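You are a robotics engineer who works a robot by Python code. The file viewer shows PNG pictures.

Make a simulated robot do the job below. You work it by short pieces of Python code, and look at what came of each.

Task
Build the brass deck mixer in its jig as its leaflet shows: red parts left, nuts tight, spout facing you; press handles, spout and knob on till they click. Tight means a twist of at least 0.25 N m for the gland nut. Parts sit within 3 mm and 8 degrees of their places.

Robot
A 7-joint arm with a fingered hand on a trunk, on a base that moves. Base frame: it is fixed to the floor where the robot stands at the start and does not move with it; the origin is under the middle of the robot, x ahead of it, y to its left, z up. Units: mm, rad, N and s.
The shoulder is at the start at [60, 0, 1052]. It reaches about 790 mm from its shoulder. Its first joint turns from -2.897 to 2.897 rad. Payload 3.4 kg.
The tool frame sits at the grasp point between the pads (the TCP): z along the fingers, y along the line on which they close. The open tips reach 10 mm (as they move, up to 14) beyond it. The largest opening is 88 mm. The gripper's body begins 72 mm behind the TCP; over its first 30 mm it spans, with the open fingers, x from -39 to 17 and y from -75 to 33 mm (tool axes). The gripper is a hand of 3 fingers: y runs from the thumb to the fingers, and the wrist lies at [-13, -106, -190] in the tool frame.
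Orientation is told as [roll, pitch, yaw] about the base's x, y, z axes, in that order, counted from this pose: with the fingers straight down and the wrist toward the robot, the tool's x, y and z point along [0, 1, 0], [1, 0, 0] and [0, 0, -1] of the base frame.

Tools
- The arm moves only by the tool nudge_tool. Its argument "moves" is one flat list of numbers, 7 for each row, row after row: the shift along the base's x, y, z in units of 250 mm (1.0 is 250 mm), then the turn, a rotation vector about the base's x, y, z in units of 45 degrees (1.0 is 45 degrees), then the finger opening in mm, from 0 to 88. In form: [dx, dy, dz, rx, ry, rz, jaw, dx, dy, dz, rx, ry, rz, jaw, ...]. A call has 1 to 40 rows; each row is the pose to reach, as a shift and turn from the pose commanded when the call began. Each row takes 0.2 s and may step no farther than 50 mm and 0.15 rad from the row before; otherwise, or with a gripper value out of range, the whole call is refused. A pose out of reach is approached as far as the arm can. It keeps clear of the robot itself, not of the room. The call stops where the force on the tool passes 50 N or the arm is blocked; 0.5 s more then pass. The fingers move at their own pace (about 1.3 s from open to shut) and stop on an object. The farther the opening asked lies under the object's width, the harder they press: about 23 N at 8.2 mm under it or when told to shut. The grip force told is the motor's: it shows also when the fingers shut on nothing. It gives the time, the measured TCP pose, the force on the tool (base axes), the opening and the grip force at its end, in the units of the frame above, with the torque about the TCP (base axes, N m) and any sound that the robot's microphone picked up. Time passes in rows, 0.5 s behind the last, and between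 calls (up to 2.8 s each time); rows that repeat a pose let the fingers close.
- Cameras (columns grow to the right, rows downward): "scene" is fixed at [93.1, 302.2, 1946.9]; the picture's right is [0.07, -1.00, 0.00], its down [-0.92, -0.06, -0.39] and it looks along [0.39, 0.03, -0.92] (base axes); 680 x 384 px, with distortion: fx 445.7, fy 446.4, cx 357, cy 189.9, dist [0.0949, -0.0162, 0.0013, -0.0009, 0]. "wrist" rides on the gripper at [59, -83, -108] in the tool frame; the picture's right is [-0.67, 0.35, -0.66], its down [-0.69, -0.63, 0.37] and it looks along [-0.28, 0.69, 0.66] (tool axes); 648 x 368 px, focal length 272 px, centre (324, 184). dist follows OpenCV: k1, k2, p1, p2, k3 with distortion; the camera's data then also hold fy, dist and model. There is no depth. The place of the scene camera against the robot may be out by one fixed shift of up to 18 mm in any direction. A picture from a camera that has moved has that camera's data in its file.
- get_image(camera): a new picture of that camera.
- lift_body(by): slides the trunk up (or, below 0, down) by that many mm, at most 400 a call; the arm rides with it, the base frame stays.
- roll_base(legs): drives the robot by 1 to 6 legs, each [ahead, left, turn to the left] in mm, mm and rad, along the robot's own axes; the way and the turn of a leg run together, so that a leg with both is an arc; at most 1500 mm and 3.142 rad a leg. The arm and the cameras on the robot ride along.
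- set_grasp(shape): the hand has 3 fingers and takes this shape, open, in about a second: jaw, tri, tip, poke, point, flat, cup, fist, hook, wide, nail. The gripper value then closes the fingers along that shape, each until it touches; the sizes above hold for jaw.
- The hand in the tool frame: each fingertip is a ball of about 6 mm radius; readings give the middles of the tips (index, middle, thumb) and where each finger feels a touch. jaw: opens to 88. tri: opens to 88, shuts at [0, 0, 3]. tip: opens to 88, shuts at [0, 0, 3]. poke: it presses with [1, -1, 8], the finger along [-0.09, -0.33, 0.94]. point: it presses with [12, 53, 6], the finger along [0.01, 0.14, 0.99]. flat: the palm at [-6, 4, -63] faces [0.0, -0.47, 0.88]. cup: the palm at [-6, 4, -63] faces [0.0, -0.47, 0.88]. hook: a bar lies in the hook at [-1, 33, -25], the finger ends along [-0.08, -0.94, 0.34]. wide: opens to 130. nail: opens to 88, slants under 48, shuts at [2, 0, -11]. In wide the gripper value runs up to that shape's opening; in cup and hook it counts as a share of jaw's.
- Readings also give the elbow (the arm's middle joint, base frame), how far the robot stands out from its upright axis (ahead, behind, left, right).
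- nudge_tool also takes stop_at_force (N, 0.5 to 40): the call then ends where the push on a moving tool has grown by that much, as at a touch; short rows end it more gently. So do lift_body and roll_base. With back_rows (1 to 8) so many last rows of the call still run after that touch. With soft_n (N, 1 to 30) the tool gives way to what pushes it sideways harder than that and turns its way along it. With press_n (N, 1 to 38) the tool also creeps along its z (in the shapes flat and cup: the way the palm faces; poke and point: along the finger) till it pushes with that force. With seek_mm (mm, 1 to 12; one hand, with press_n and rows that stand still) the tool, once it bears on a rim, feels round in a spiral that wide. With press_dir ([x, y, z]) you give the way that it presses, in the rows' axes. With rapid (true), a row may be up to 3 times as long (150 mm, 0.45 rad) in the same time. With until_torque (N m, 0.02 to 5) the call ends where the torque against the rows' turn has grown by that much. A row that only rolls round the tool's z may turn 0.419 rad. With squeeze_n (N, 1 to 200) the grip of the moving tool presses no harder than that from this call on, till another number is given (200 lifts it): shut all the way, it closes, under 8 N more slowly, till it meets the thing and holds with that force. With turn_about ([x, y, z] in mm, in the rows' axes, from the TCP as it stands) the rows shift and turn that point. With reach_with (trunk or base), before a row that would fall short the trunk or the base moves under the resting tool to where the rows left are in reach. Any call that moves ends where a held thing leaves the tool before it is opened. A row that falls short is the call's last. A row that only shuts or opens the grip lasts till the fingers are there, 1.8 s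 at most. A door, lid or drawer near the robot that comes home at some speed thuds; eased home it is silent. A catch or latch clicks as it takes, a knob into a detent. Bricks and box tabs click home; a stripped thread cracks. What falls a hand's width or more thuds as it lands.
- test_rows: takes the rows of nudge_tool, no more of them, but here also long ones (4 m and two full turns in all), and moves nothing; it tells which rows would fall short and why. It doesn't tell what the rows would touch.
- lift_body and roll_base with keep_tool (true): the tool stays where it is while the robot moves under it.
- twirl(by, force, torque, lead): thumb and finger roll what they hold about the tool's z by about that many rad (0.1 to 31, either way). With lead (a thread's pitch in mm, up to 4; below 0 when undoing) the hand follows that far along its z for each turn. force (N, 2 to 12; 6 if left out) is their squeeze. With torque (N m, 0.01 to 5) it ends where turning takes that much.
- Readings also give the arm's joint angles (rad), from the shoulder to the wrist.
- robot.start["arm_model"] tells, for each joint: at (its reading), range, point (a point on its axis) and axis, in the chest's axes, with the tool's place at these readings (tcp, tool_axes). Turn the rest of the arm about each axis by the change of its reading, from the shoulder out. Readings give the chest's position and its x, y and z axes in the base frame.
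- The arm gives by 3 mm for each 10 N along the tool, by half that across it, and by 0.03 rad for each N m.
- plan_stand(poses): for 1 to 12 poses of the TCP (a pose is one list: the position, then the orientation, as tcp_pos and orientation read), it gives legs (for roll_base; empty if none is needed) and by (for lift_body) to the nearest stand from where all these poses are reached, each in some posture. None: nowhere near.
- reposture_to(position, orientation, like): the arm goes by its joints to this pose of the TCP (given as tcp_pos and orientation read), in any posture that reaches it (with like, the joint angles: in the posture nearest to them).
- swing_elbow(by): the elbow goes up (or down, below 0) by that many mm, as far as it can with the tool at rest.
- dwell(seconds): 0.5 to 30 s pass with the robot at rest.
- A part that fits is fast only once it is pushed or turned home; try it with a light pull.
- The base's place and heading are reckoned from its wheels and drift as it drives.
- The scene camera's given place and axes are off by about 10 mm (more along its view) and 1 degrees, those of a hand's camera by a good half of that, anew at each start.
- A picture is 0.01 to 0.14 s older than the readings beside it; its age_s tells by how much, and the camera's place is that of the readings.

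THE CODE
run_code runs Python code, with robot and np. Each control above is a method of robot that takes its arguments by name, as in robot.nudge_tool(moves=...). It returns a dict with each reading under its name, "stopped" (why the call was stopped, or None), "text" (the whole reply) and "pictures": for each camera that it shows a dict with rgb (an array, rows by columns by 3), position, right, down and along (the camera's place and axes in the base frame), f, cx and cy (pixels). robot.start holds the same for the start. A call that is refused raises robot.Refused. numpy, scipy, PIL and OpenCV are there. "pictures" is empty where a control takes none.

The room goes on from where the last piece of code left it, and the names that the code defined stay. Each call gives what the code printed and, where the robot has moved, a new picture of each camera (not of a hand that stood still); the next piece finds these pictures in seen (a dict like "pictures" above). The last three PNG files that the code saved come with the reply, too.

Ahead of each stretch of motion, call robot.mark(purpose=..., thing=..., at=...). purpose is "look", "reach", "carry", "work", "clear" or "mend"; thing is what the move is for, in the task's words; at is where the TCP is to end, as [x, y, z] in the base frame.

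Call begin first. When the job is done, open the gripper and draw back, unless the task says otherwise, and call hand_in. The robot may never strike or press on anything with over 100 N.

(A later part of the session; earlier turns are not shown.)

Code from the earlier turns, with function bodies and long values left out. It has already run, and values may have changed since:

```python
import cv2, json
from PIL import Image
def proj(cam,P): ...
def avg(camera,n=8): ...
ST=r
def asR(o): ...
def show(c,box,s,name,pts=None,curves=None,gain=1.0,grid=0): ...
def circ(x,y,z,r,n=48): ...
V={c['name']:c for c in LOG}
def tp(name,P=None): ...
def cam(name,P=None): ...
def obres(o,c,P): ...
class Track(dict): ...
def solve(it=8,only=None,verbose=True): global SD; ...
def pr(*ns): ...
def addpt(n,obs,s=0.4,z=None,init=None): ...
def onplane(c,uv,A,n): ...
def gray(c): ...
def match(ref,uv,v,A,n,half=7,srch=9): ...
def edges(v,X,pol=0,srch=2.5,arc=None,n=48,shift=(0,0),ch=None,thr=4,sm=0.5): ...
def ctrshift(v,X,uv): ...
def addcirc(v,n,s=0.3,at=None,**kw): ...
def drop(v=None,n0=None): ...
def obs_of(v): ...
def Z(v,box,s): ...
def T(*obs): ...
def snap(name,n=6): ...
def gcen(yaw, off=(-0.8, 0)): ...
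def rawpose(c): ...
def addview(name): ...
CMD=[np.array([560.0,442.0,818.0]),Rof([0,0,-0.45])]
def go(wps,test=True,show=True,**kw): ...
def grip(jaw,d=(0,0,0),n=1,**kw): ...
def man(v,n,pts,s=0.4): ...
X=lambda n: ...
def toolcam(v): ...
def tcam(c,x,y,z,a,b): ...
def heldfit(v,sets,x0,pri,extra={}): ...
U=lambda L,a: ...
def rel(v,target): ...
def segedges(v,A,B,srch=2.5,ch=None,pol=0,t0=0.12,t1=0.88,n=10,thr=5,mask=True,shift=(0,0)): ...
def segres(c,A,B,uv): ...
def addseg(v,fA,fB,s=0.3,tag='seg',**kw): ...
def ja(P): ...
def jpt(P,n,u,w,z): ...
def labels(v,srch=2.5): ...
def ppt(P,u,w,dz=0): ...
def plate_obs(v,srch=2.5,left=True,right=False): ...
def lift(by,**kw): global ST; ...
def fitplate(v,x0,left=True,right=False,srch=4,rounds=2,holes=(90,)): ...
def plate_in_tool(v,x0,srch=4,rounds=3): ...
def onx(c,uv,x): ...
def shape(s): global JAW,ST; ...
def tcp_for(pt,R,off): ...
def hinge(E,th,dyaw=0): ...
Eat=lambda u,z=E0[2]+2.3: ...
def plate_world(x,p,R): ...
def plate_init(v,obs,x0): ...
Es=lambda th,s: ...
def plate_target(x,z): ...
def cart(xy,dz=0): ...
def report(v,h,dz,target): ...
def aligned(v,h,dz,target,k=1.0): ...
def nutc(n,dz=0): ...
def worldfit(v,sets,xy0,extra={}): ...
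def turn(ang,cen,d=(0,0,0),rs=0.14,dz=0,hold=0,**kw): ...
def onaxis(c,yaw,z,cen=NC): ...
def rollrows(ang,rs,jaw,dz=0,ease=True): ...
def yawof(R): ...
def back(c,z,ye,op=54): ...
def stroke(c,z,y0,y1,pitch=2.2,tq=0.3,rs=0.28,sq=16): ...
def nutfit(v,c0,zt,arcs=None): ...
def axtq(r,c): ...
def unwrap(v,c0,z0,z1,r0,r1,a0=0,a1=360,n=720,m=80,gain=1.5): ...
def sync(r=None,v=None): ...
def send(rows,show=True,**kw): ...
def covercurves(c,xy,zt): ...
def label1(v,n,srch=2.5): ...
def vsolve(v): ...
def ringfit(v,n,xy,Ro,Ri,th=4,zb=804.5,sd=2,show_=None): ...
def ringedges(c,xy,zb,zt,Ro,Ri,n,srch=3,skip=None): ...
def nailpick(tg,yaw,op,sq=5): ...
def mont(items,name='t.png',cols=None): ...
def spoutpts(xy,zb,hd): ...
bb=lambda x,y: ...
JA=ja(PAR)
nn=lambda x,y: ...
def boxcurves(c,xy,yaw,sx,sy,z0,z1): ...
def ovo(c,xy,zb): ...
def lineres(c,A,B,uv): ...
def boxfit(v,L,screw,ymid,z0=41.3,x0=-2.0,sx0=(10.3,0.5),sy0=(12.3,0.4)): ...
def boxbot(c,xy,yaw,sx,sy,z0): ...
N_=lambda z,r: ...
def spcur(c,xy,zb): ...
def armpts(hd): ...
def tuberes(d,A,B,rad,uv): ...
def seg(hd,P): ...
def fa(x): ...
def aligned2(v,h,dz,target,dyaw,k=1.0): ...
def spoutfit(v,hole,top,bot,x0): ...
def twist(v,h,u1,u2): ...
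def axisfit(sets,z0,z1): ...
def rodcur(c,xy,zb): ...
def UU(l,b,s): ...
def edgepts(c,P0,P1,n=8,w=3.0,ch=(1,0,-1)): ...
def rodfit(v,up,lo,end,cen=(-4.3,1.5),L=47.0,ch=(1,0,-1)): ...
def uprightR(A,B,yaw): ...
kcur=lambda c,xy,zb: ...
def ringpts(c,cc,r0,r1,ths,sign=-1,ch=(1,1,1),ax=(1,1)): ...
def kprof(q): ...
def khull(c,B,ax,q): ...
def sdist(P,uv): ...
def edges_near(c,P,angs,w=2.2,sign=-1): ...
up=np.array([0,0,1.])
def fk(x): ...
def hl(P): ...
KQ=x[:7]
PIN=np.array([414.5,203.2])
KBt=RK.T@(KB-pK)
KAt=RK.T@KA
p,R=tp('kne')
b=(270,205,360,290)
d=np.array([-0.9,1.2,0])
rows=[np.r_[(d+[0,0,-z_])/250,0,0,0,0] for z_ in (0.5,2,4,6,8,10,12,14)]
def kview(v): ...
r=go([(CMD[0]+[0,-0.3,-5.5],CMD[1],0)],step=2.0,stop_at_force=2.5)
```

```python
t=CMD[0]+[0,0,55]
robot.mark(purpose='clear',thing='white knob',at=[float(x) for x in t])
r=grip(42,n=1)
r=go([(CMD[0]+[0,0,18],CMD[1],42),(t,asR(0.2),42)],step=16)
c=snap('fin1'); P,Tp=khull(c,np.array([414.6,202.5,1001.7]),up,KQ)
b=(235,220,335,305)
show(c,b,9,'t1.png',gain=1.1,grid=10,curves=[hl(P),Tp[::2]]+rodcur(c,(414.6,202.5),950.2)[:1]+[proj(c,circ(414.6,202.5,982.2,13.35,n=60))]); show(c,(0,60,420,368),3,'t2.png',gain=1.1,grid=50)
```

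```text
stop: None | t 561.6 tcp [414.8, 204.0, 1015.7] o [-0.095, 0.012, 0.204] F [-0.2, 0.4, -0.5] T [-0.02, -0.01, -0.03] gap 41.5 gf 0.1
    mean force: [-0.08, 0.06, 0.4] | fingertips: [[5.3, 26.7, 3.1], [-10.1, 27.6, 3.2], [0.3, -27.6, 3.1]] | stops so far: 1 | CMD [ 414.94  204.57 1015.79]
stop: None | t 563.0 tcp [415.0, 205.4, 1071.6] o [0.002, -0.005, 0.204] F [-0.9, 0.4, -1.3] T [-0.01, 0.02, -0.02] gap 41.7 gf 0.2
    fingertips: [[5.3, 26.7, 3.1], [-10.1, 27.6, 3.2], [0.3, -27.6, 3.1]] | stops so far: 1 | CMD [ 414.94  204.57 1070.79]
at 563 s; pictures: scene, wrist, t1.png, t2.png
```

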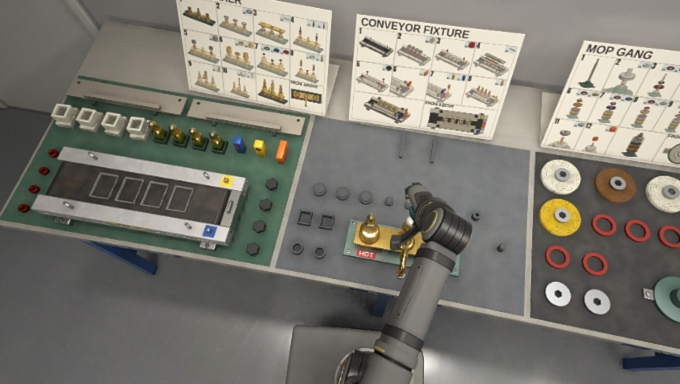

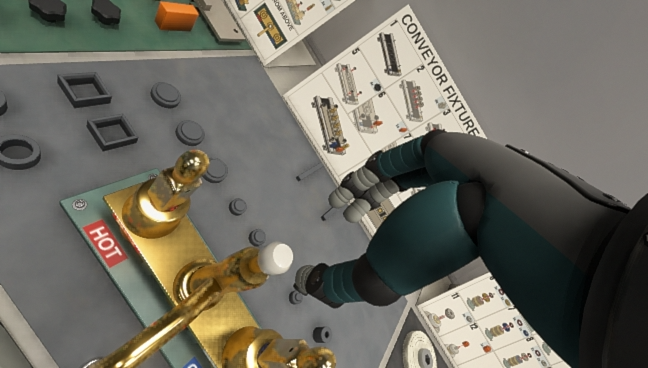

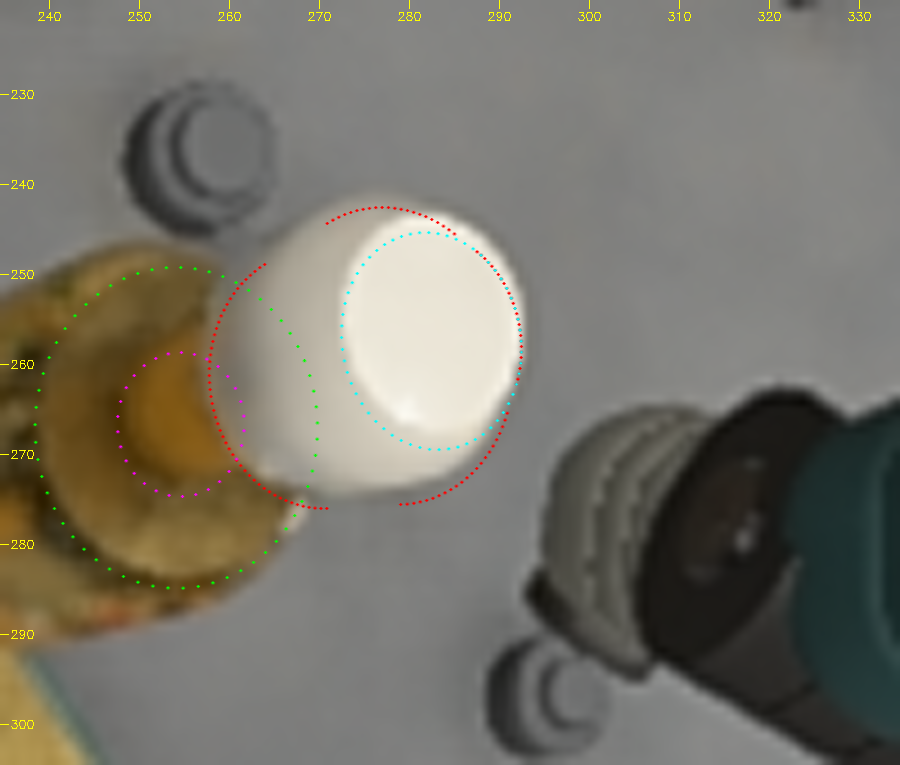

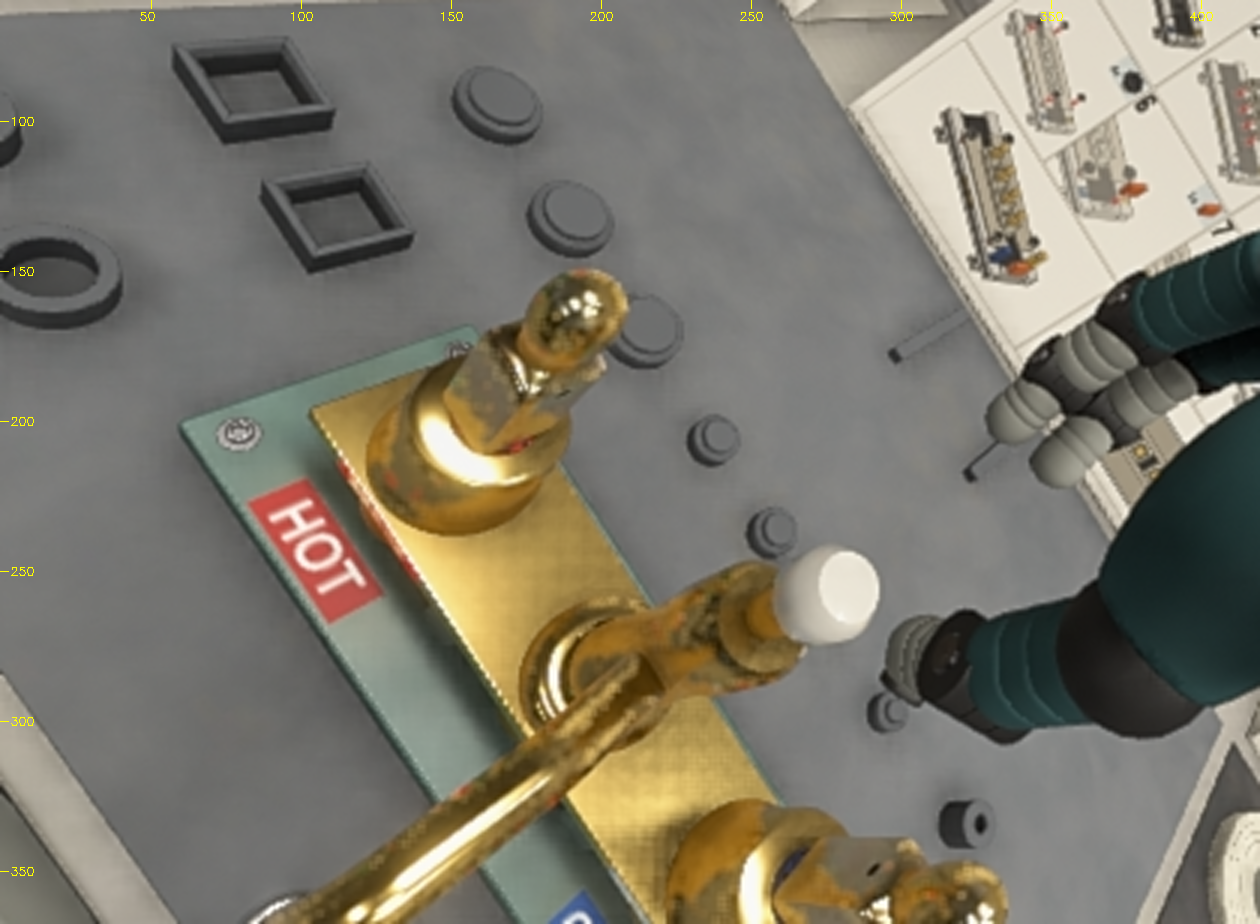

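```python
t=np.array([335,95,1125.])
wp=[(CMD[0]+[-5,-8,35],0.25,50),(t,0.55,60)]
go(wp,test='only',step=35)
robot.mark(purpose='clear',thing='deck mixer',at=[float(x) for x in t])
r=go(wp,step=35)
c=snap('fin2'); show(c,(0,0,648,368),2,'t1.png',gain=1.1)
s=avg('scene',12); show(s,(330,190,480,295),8,'t2.png',gain=1.0)
a=V['start']['rgb'] if V['start']['rgb'].shape[1]==680 else robot.start['pictures']['scene']['rgb']
Image.fromarray(np.vstack([robot.start['pictures']['scene']['rgb'],s['rgb']]).astype(np.uint8)).resize((1020,1152),Image.BICUBIC).save('t0.png')
```

```text
TEST: 6 every row is in reach
fingertips at the last pose, as now bent (base frame): [[356.0, 115.0, 1122.0], [364.0, 102.0, 1122.0], [311.0, 81.0, 1122.0]]
stop: None | t 564.8 tcp [336.5, 96.1, 1124.0] o [0.001, -0.011, 0.553] F [0.9, 0.7, 0.0] T [0.0, -0.02, -0.01] gap 59.9 gf 0.1
    fingertips: [[5.5, 34.5, 3.6], [-9.2, 36.3, 2.9], [0.7, -35.5, 3.1]] | stops so far: 1 | CMD [ 335.   95. 1125.]
at 565 s; pictures: scene, wrist, t1.png, t2.png, t0.png
```

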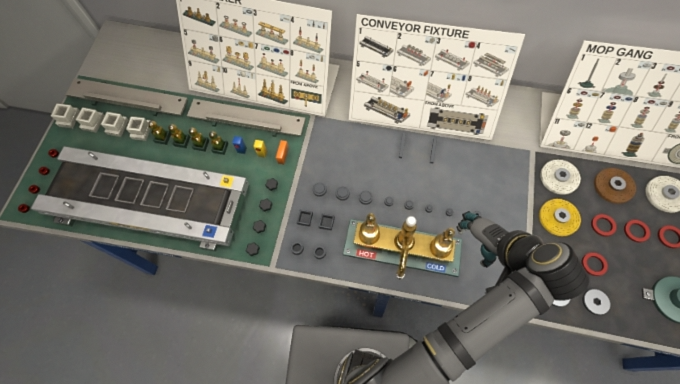

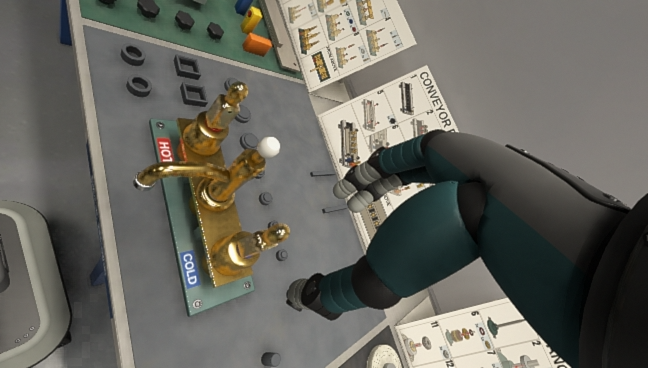

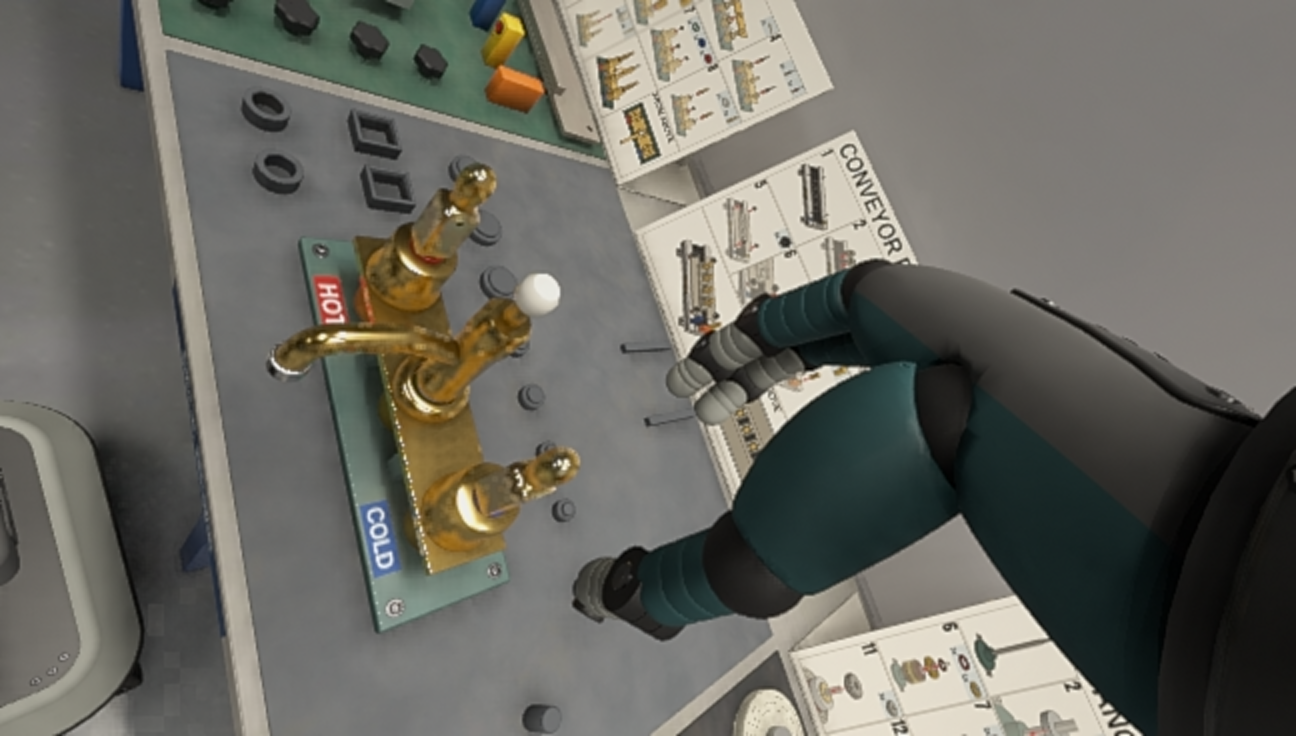

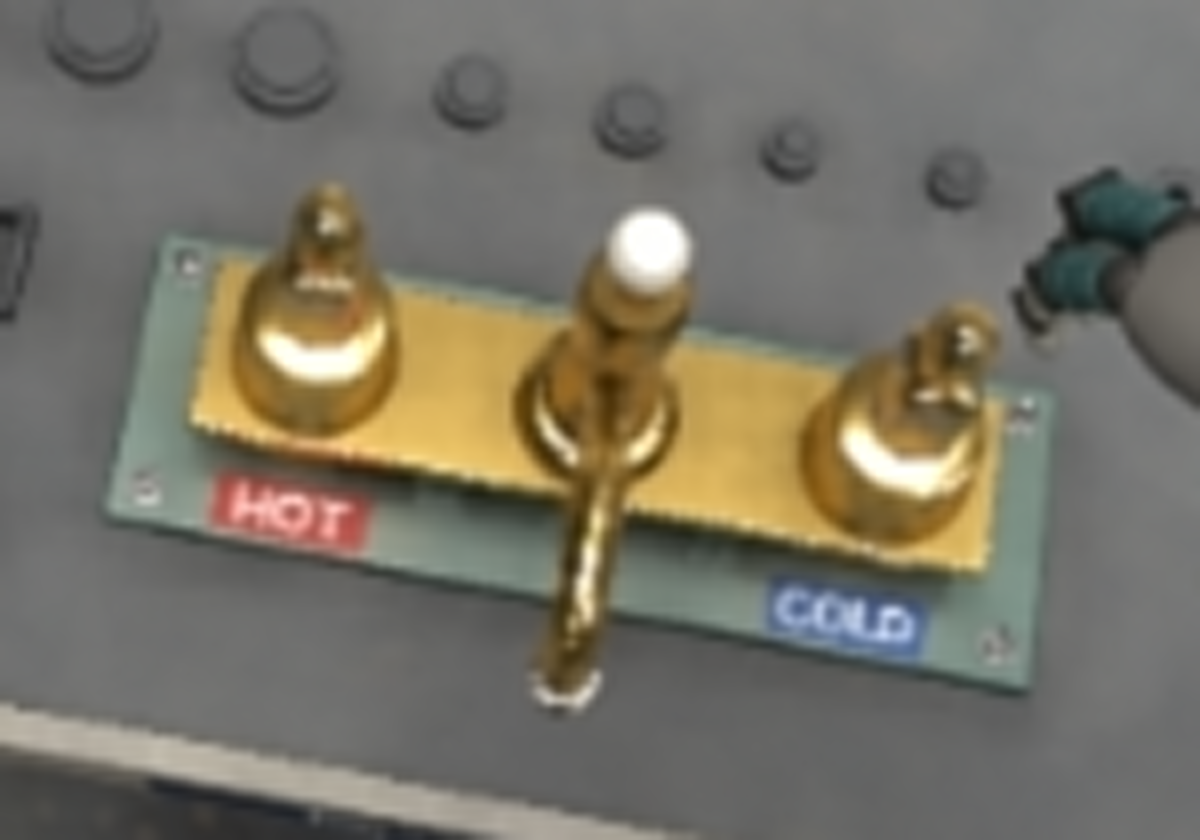

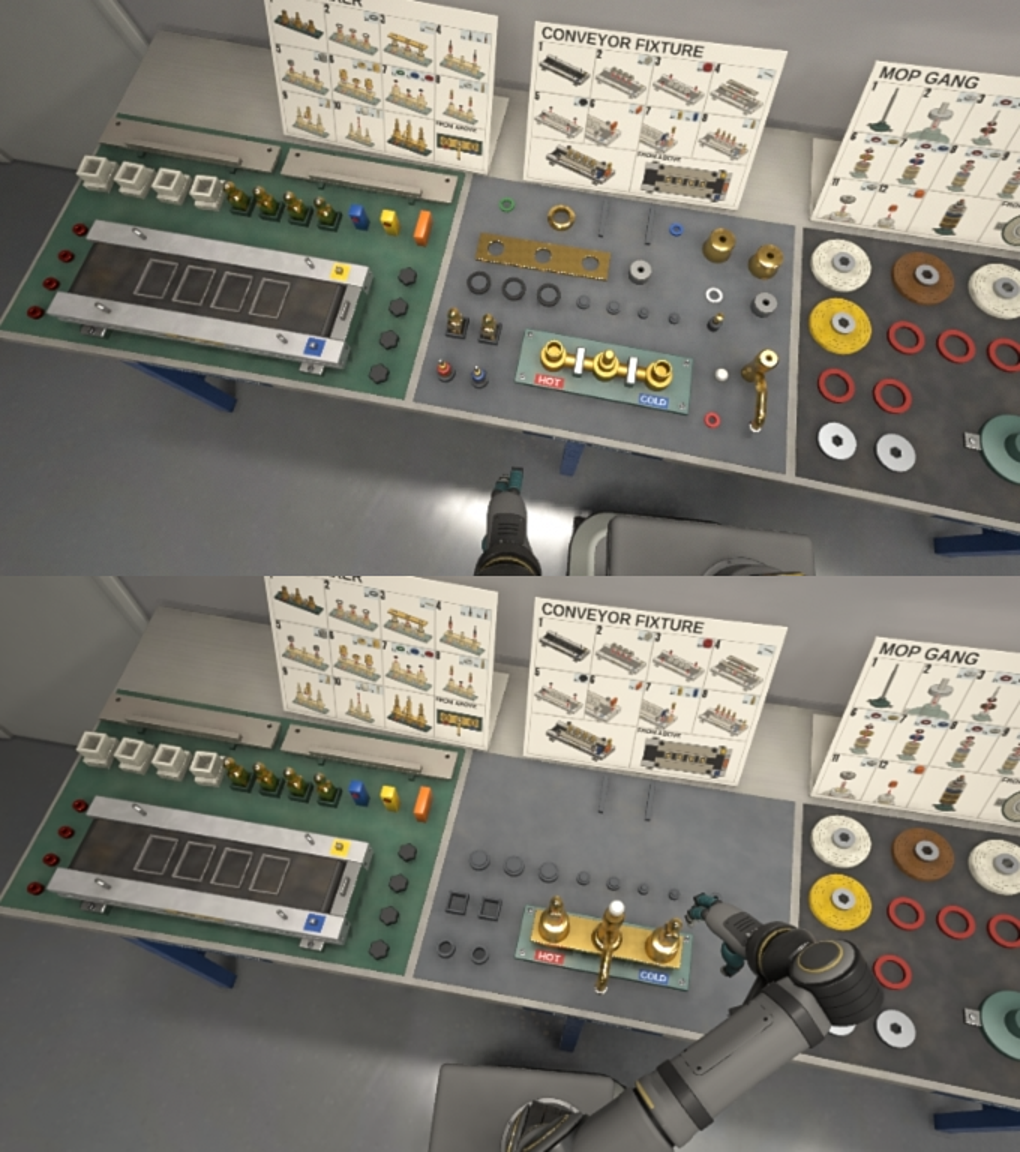

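```python
c=cam('fin2')
def line(h,z=955): 
    t=np.linspace(25,108,30); return proj(c,np.c_[414.6-t*np.cos(h),202.5-t*np.sin(h),np.full(30,z)])
out=[proj(c,circ(414.6-107*np.cos(h),202.5-107*np.sin(h),918,9,n=30)) for h in (JA,JA+0.14,JA-0.14)]
show(c,(115,120,300,230),7,'t1.png',gain=1.1,curves=out+[proj(c,circ(414.6,202.5,1021.2,8,n=30))])
s=avg('scene',6)
A_=robot.start['pictures']['scene']['rgb'].astype(float); B_=s['fl']; 
d=np.abs(cv2.GaussianBlur(A_,(0,0),1)/A_.mean()-cv2.GaussianBlur(B_.astype(float),(0,0),1)/B_.mean()).max(2)
Image.fromarray(np.clip(d*400,0,255).astype(np.uint8)).resize((1360,768)).save('t2.png')
```

```text
at 565 s; pictures: t1.png, t2.png
```

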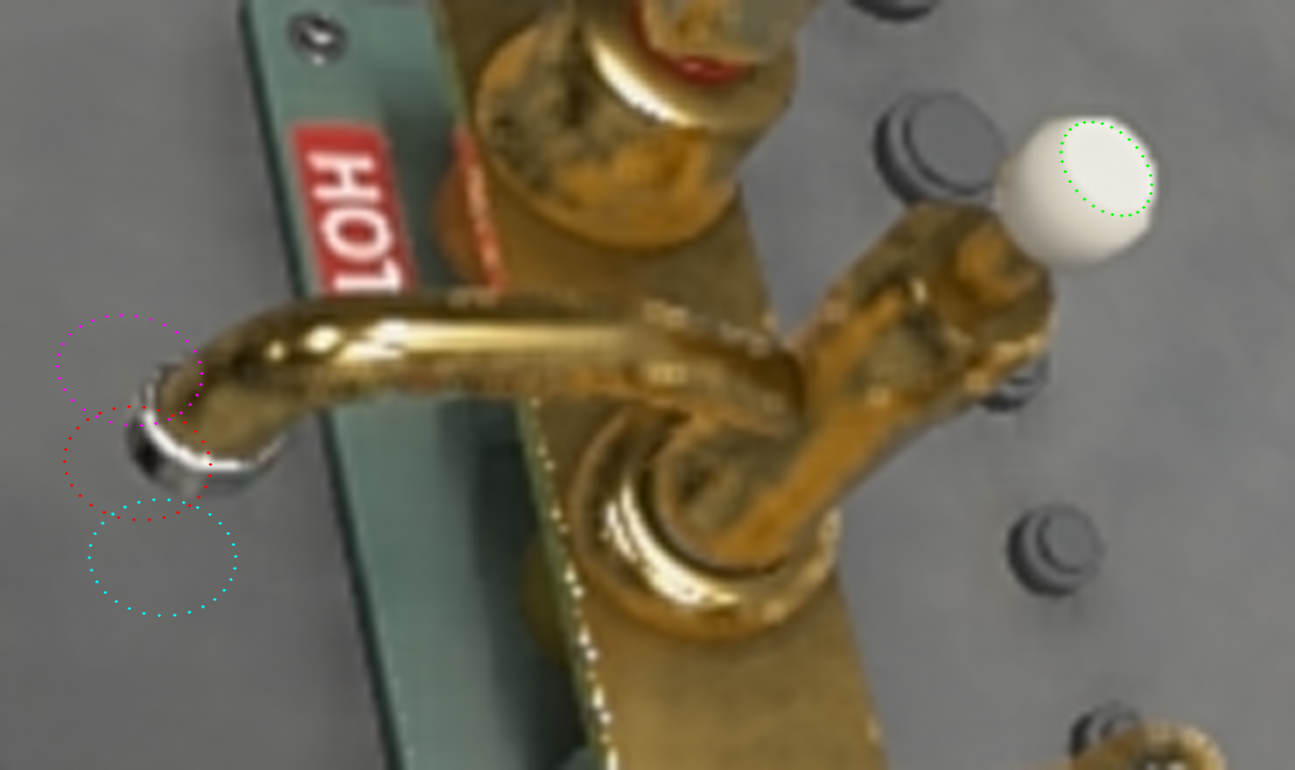

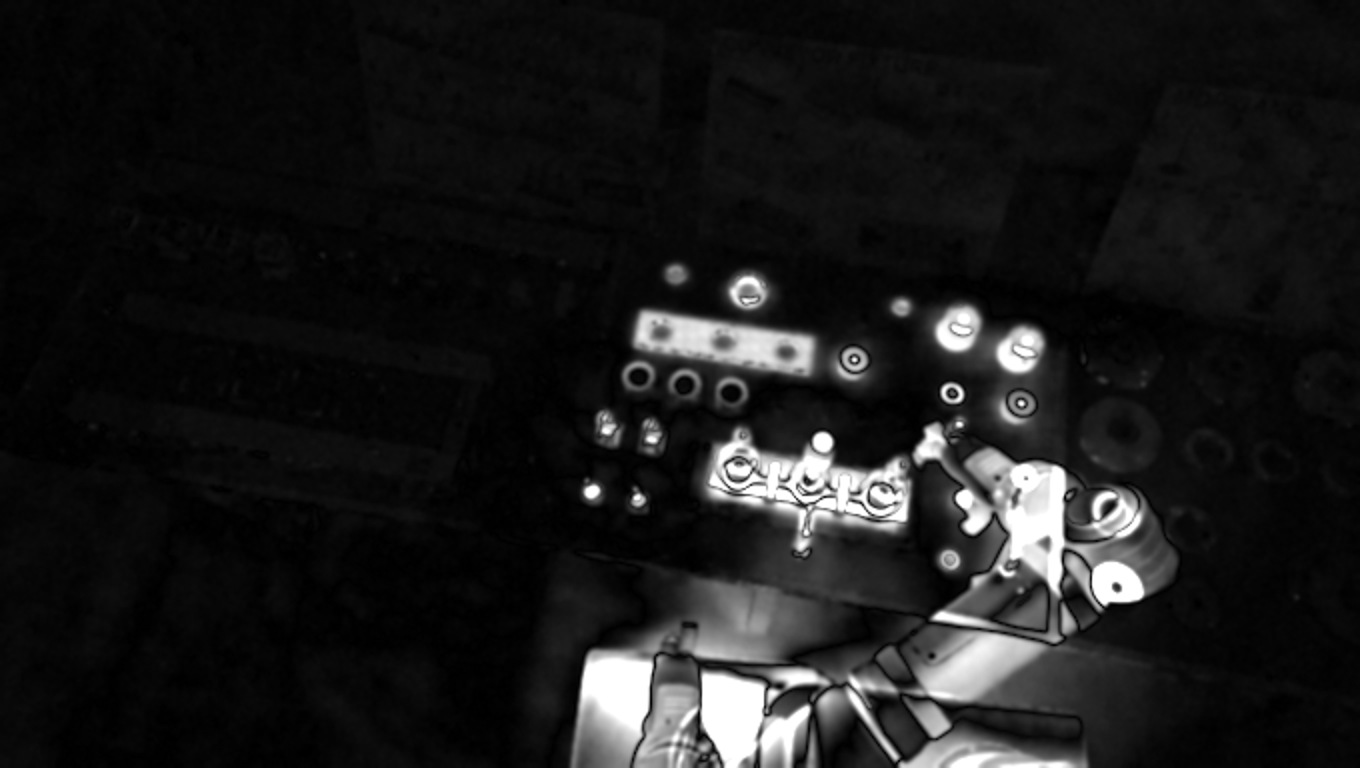

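Request:
hand_in()

```text
Handed in.
```

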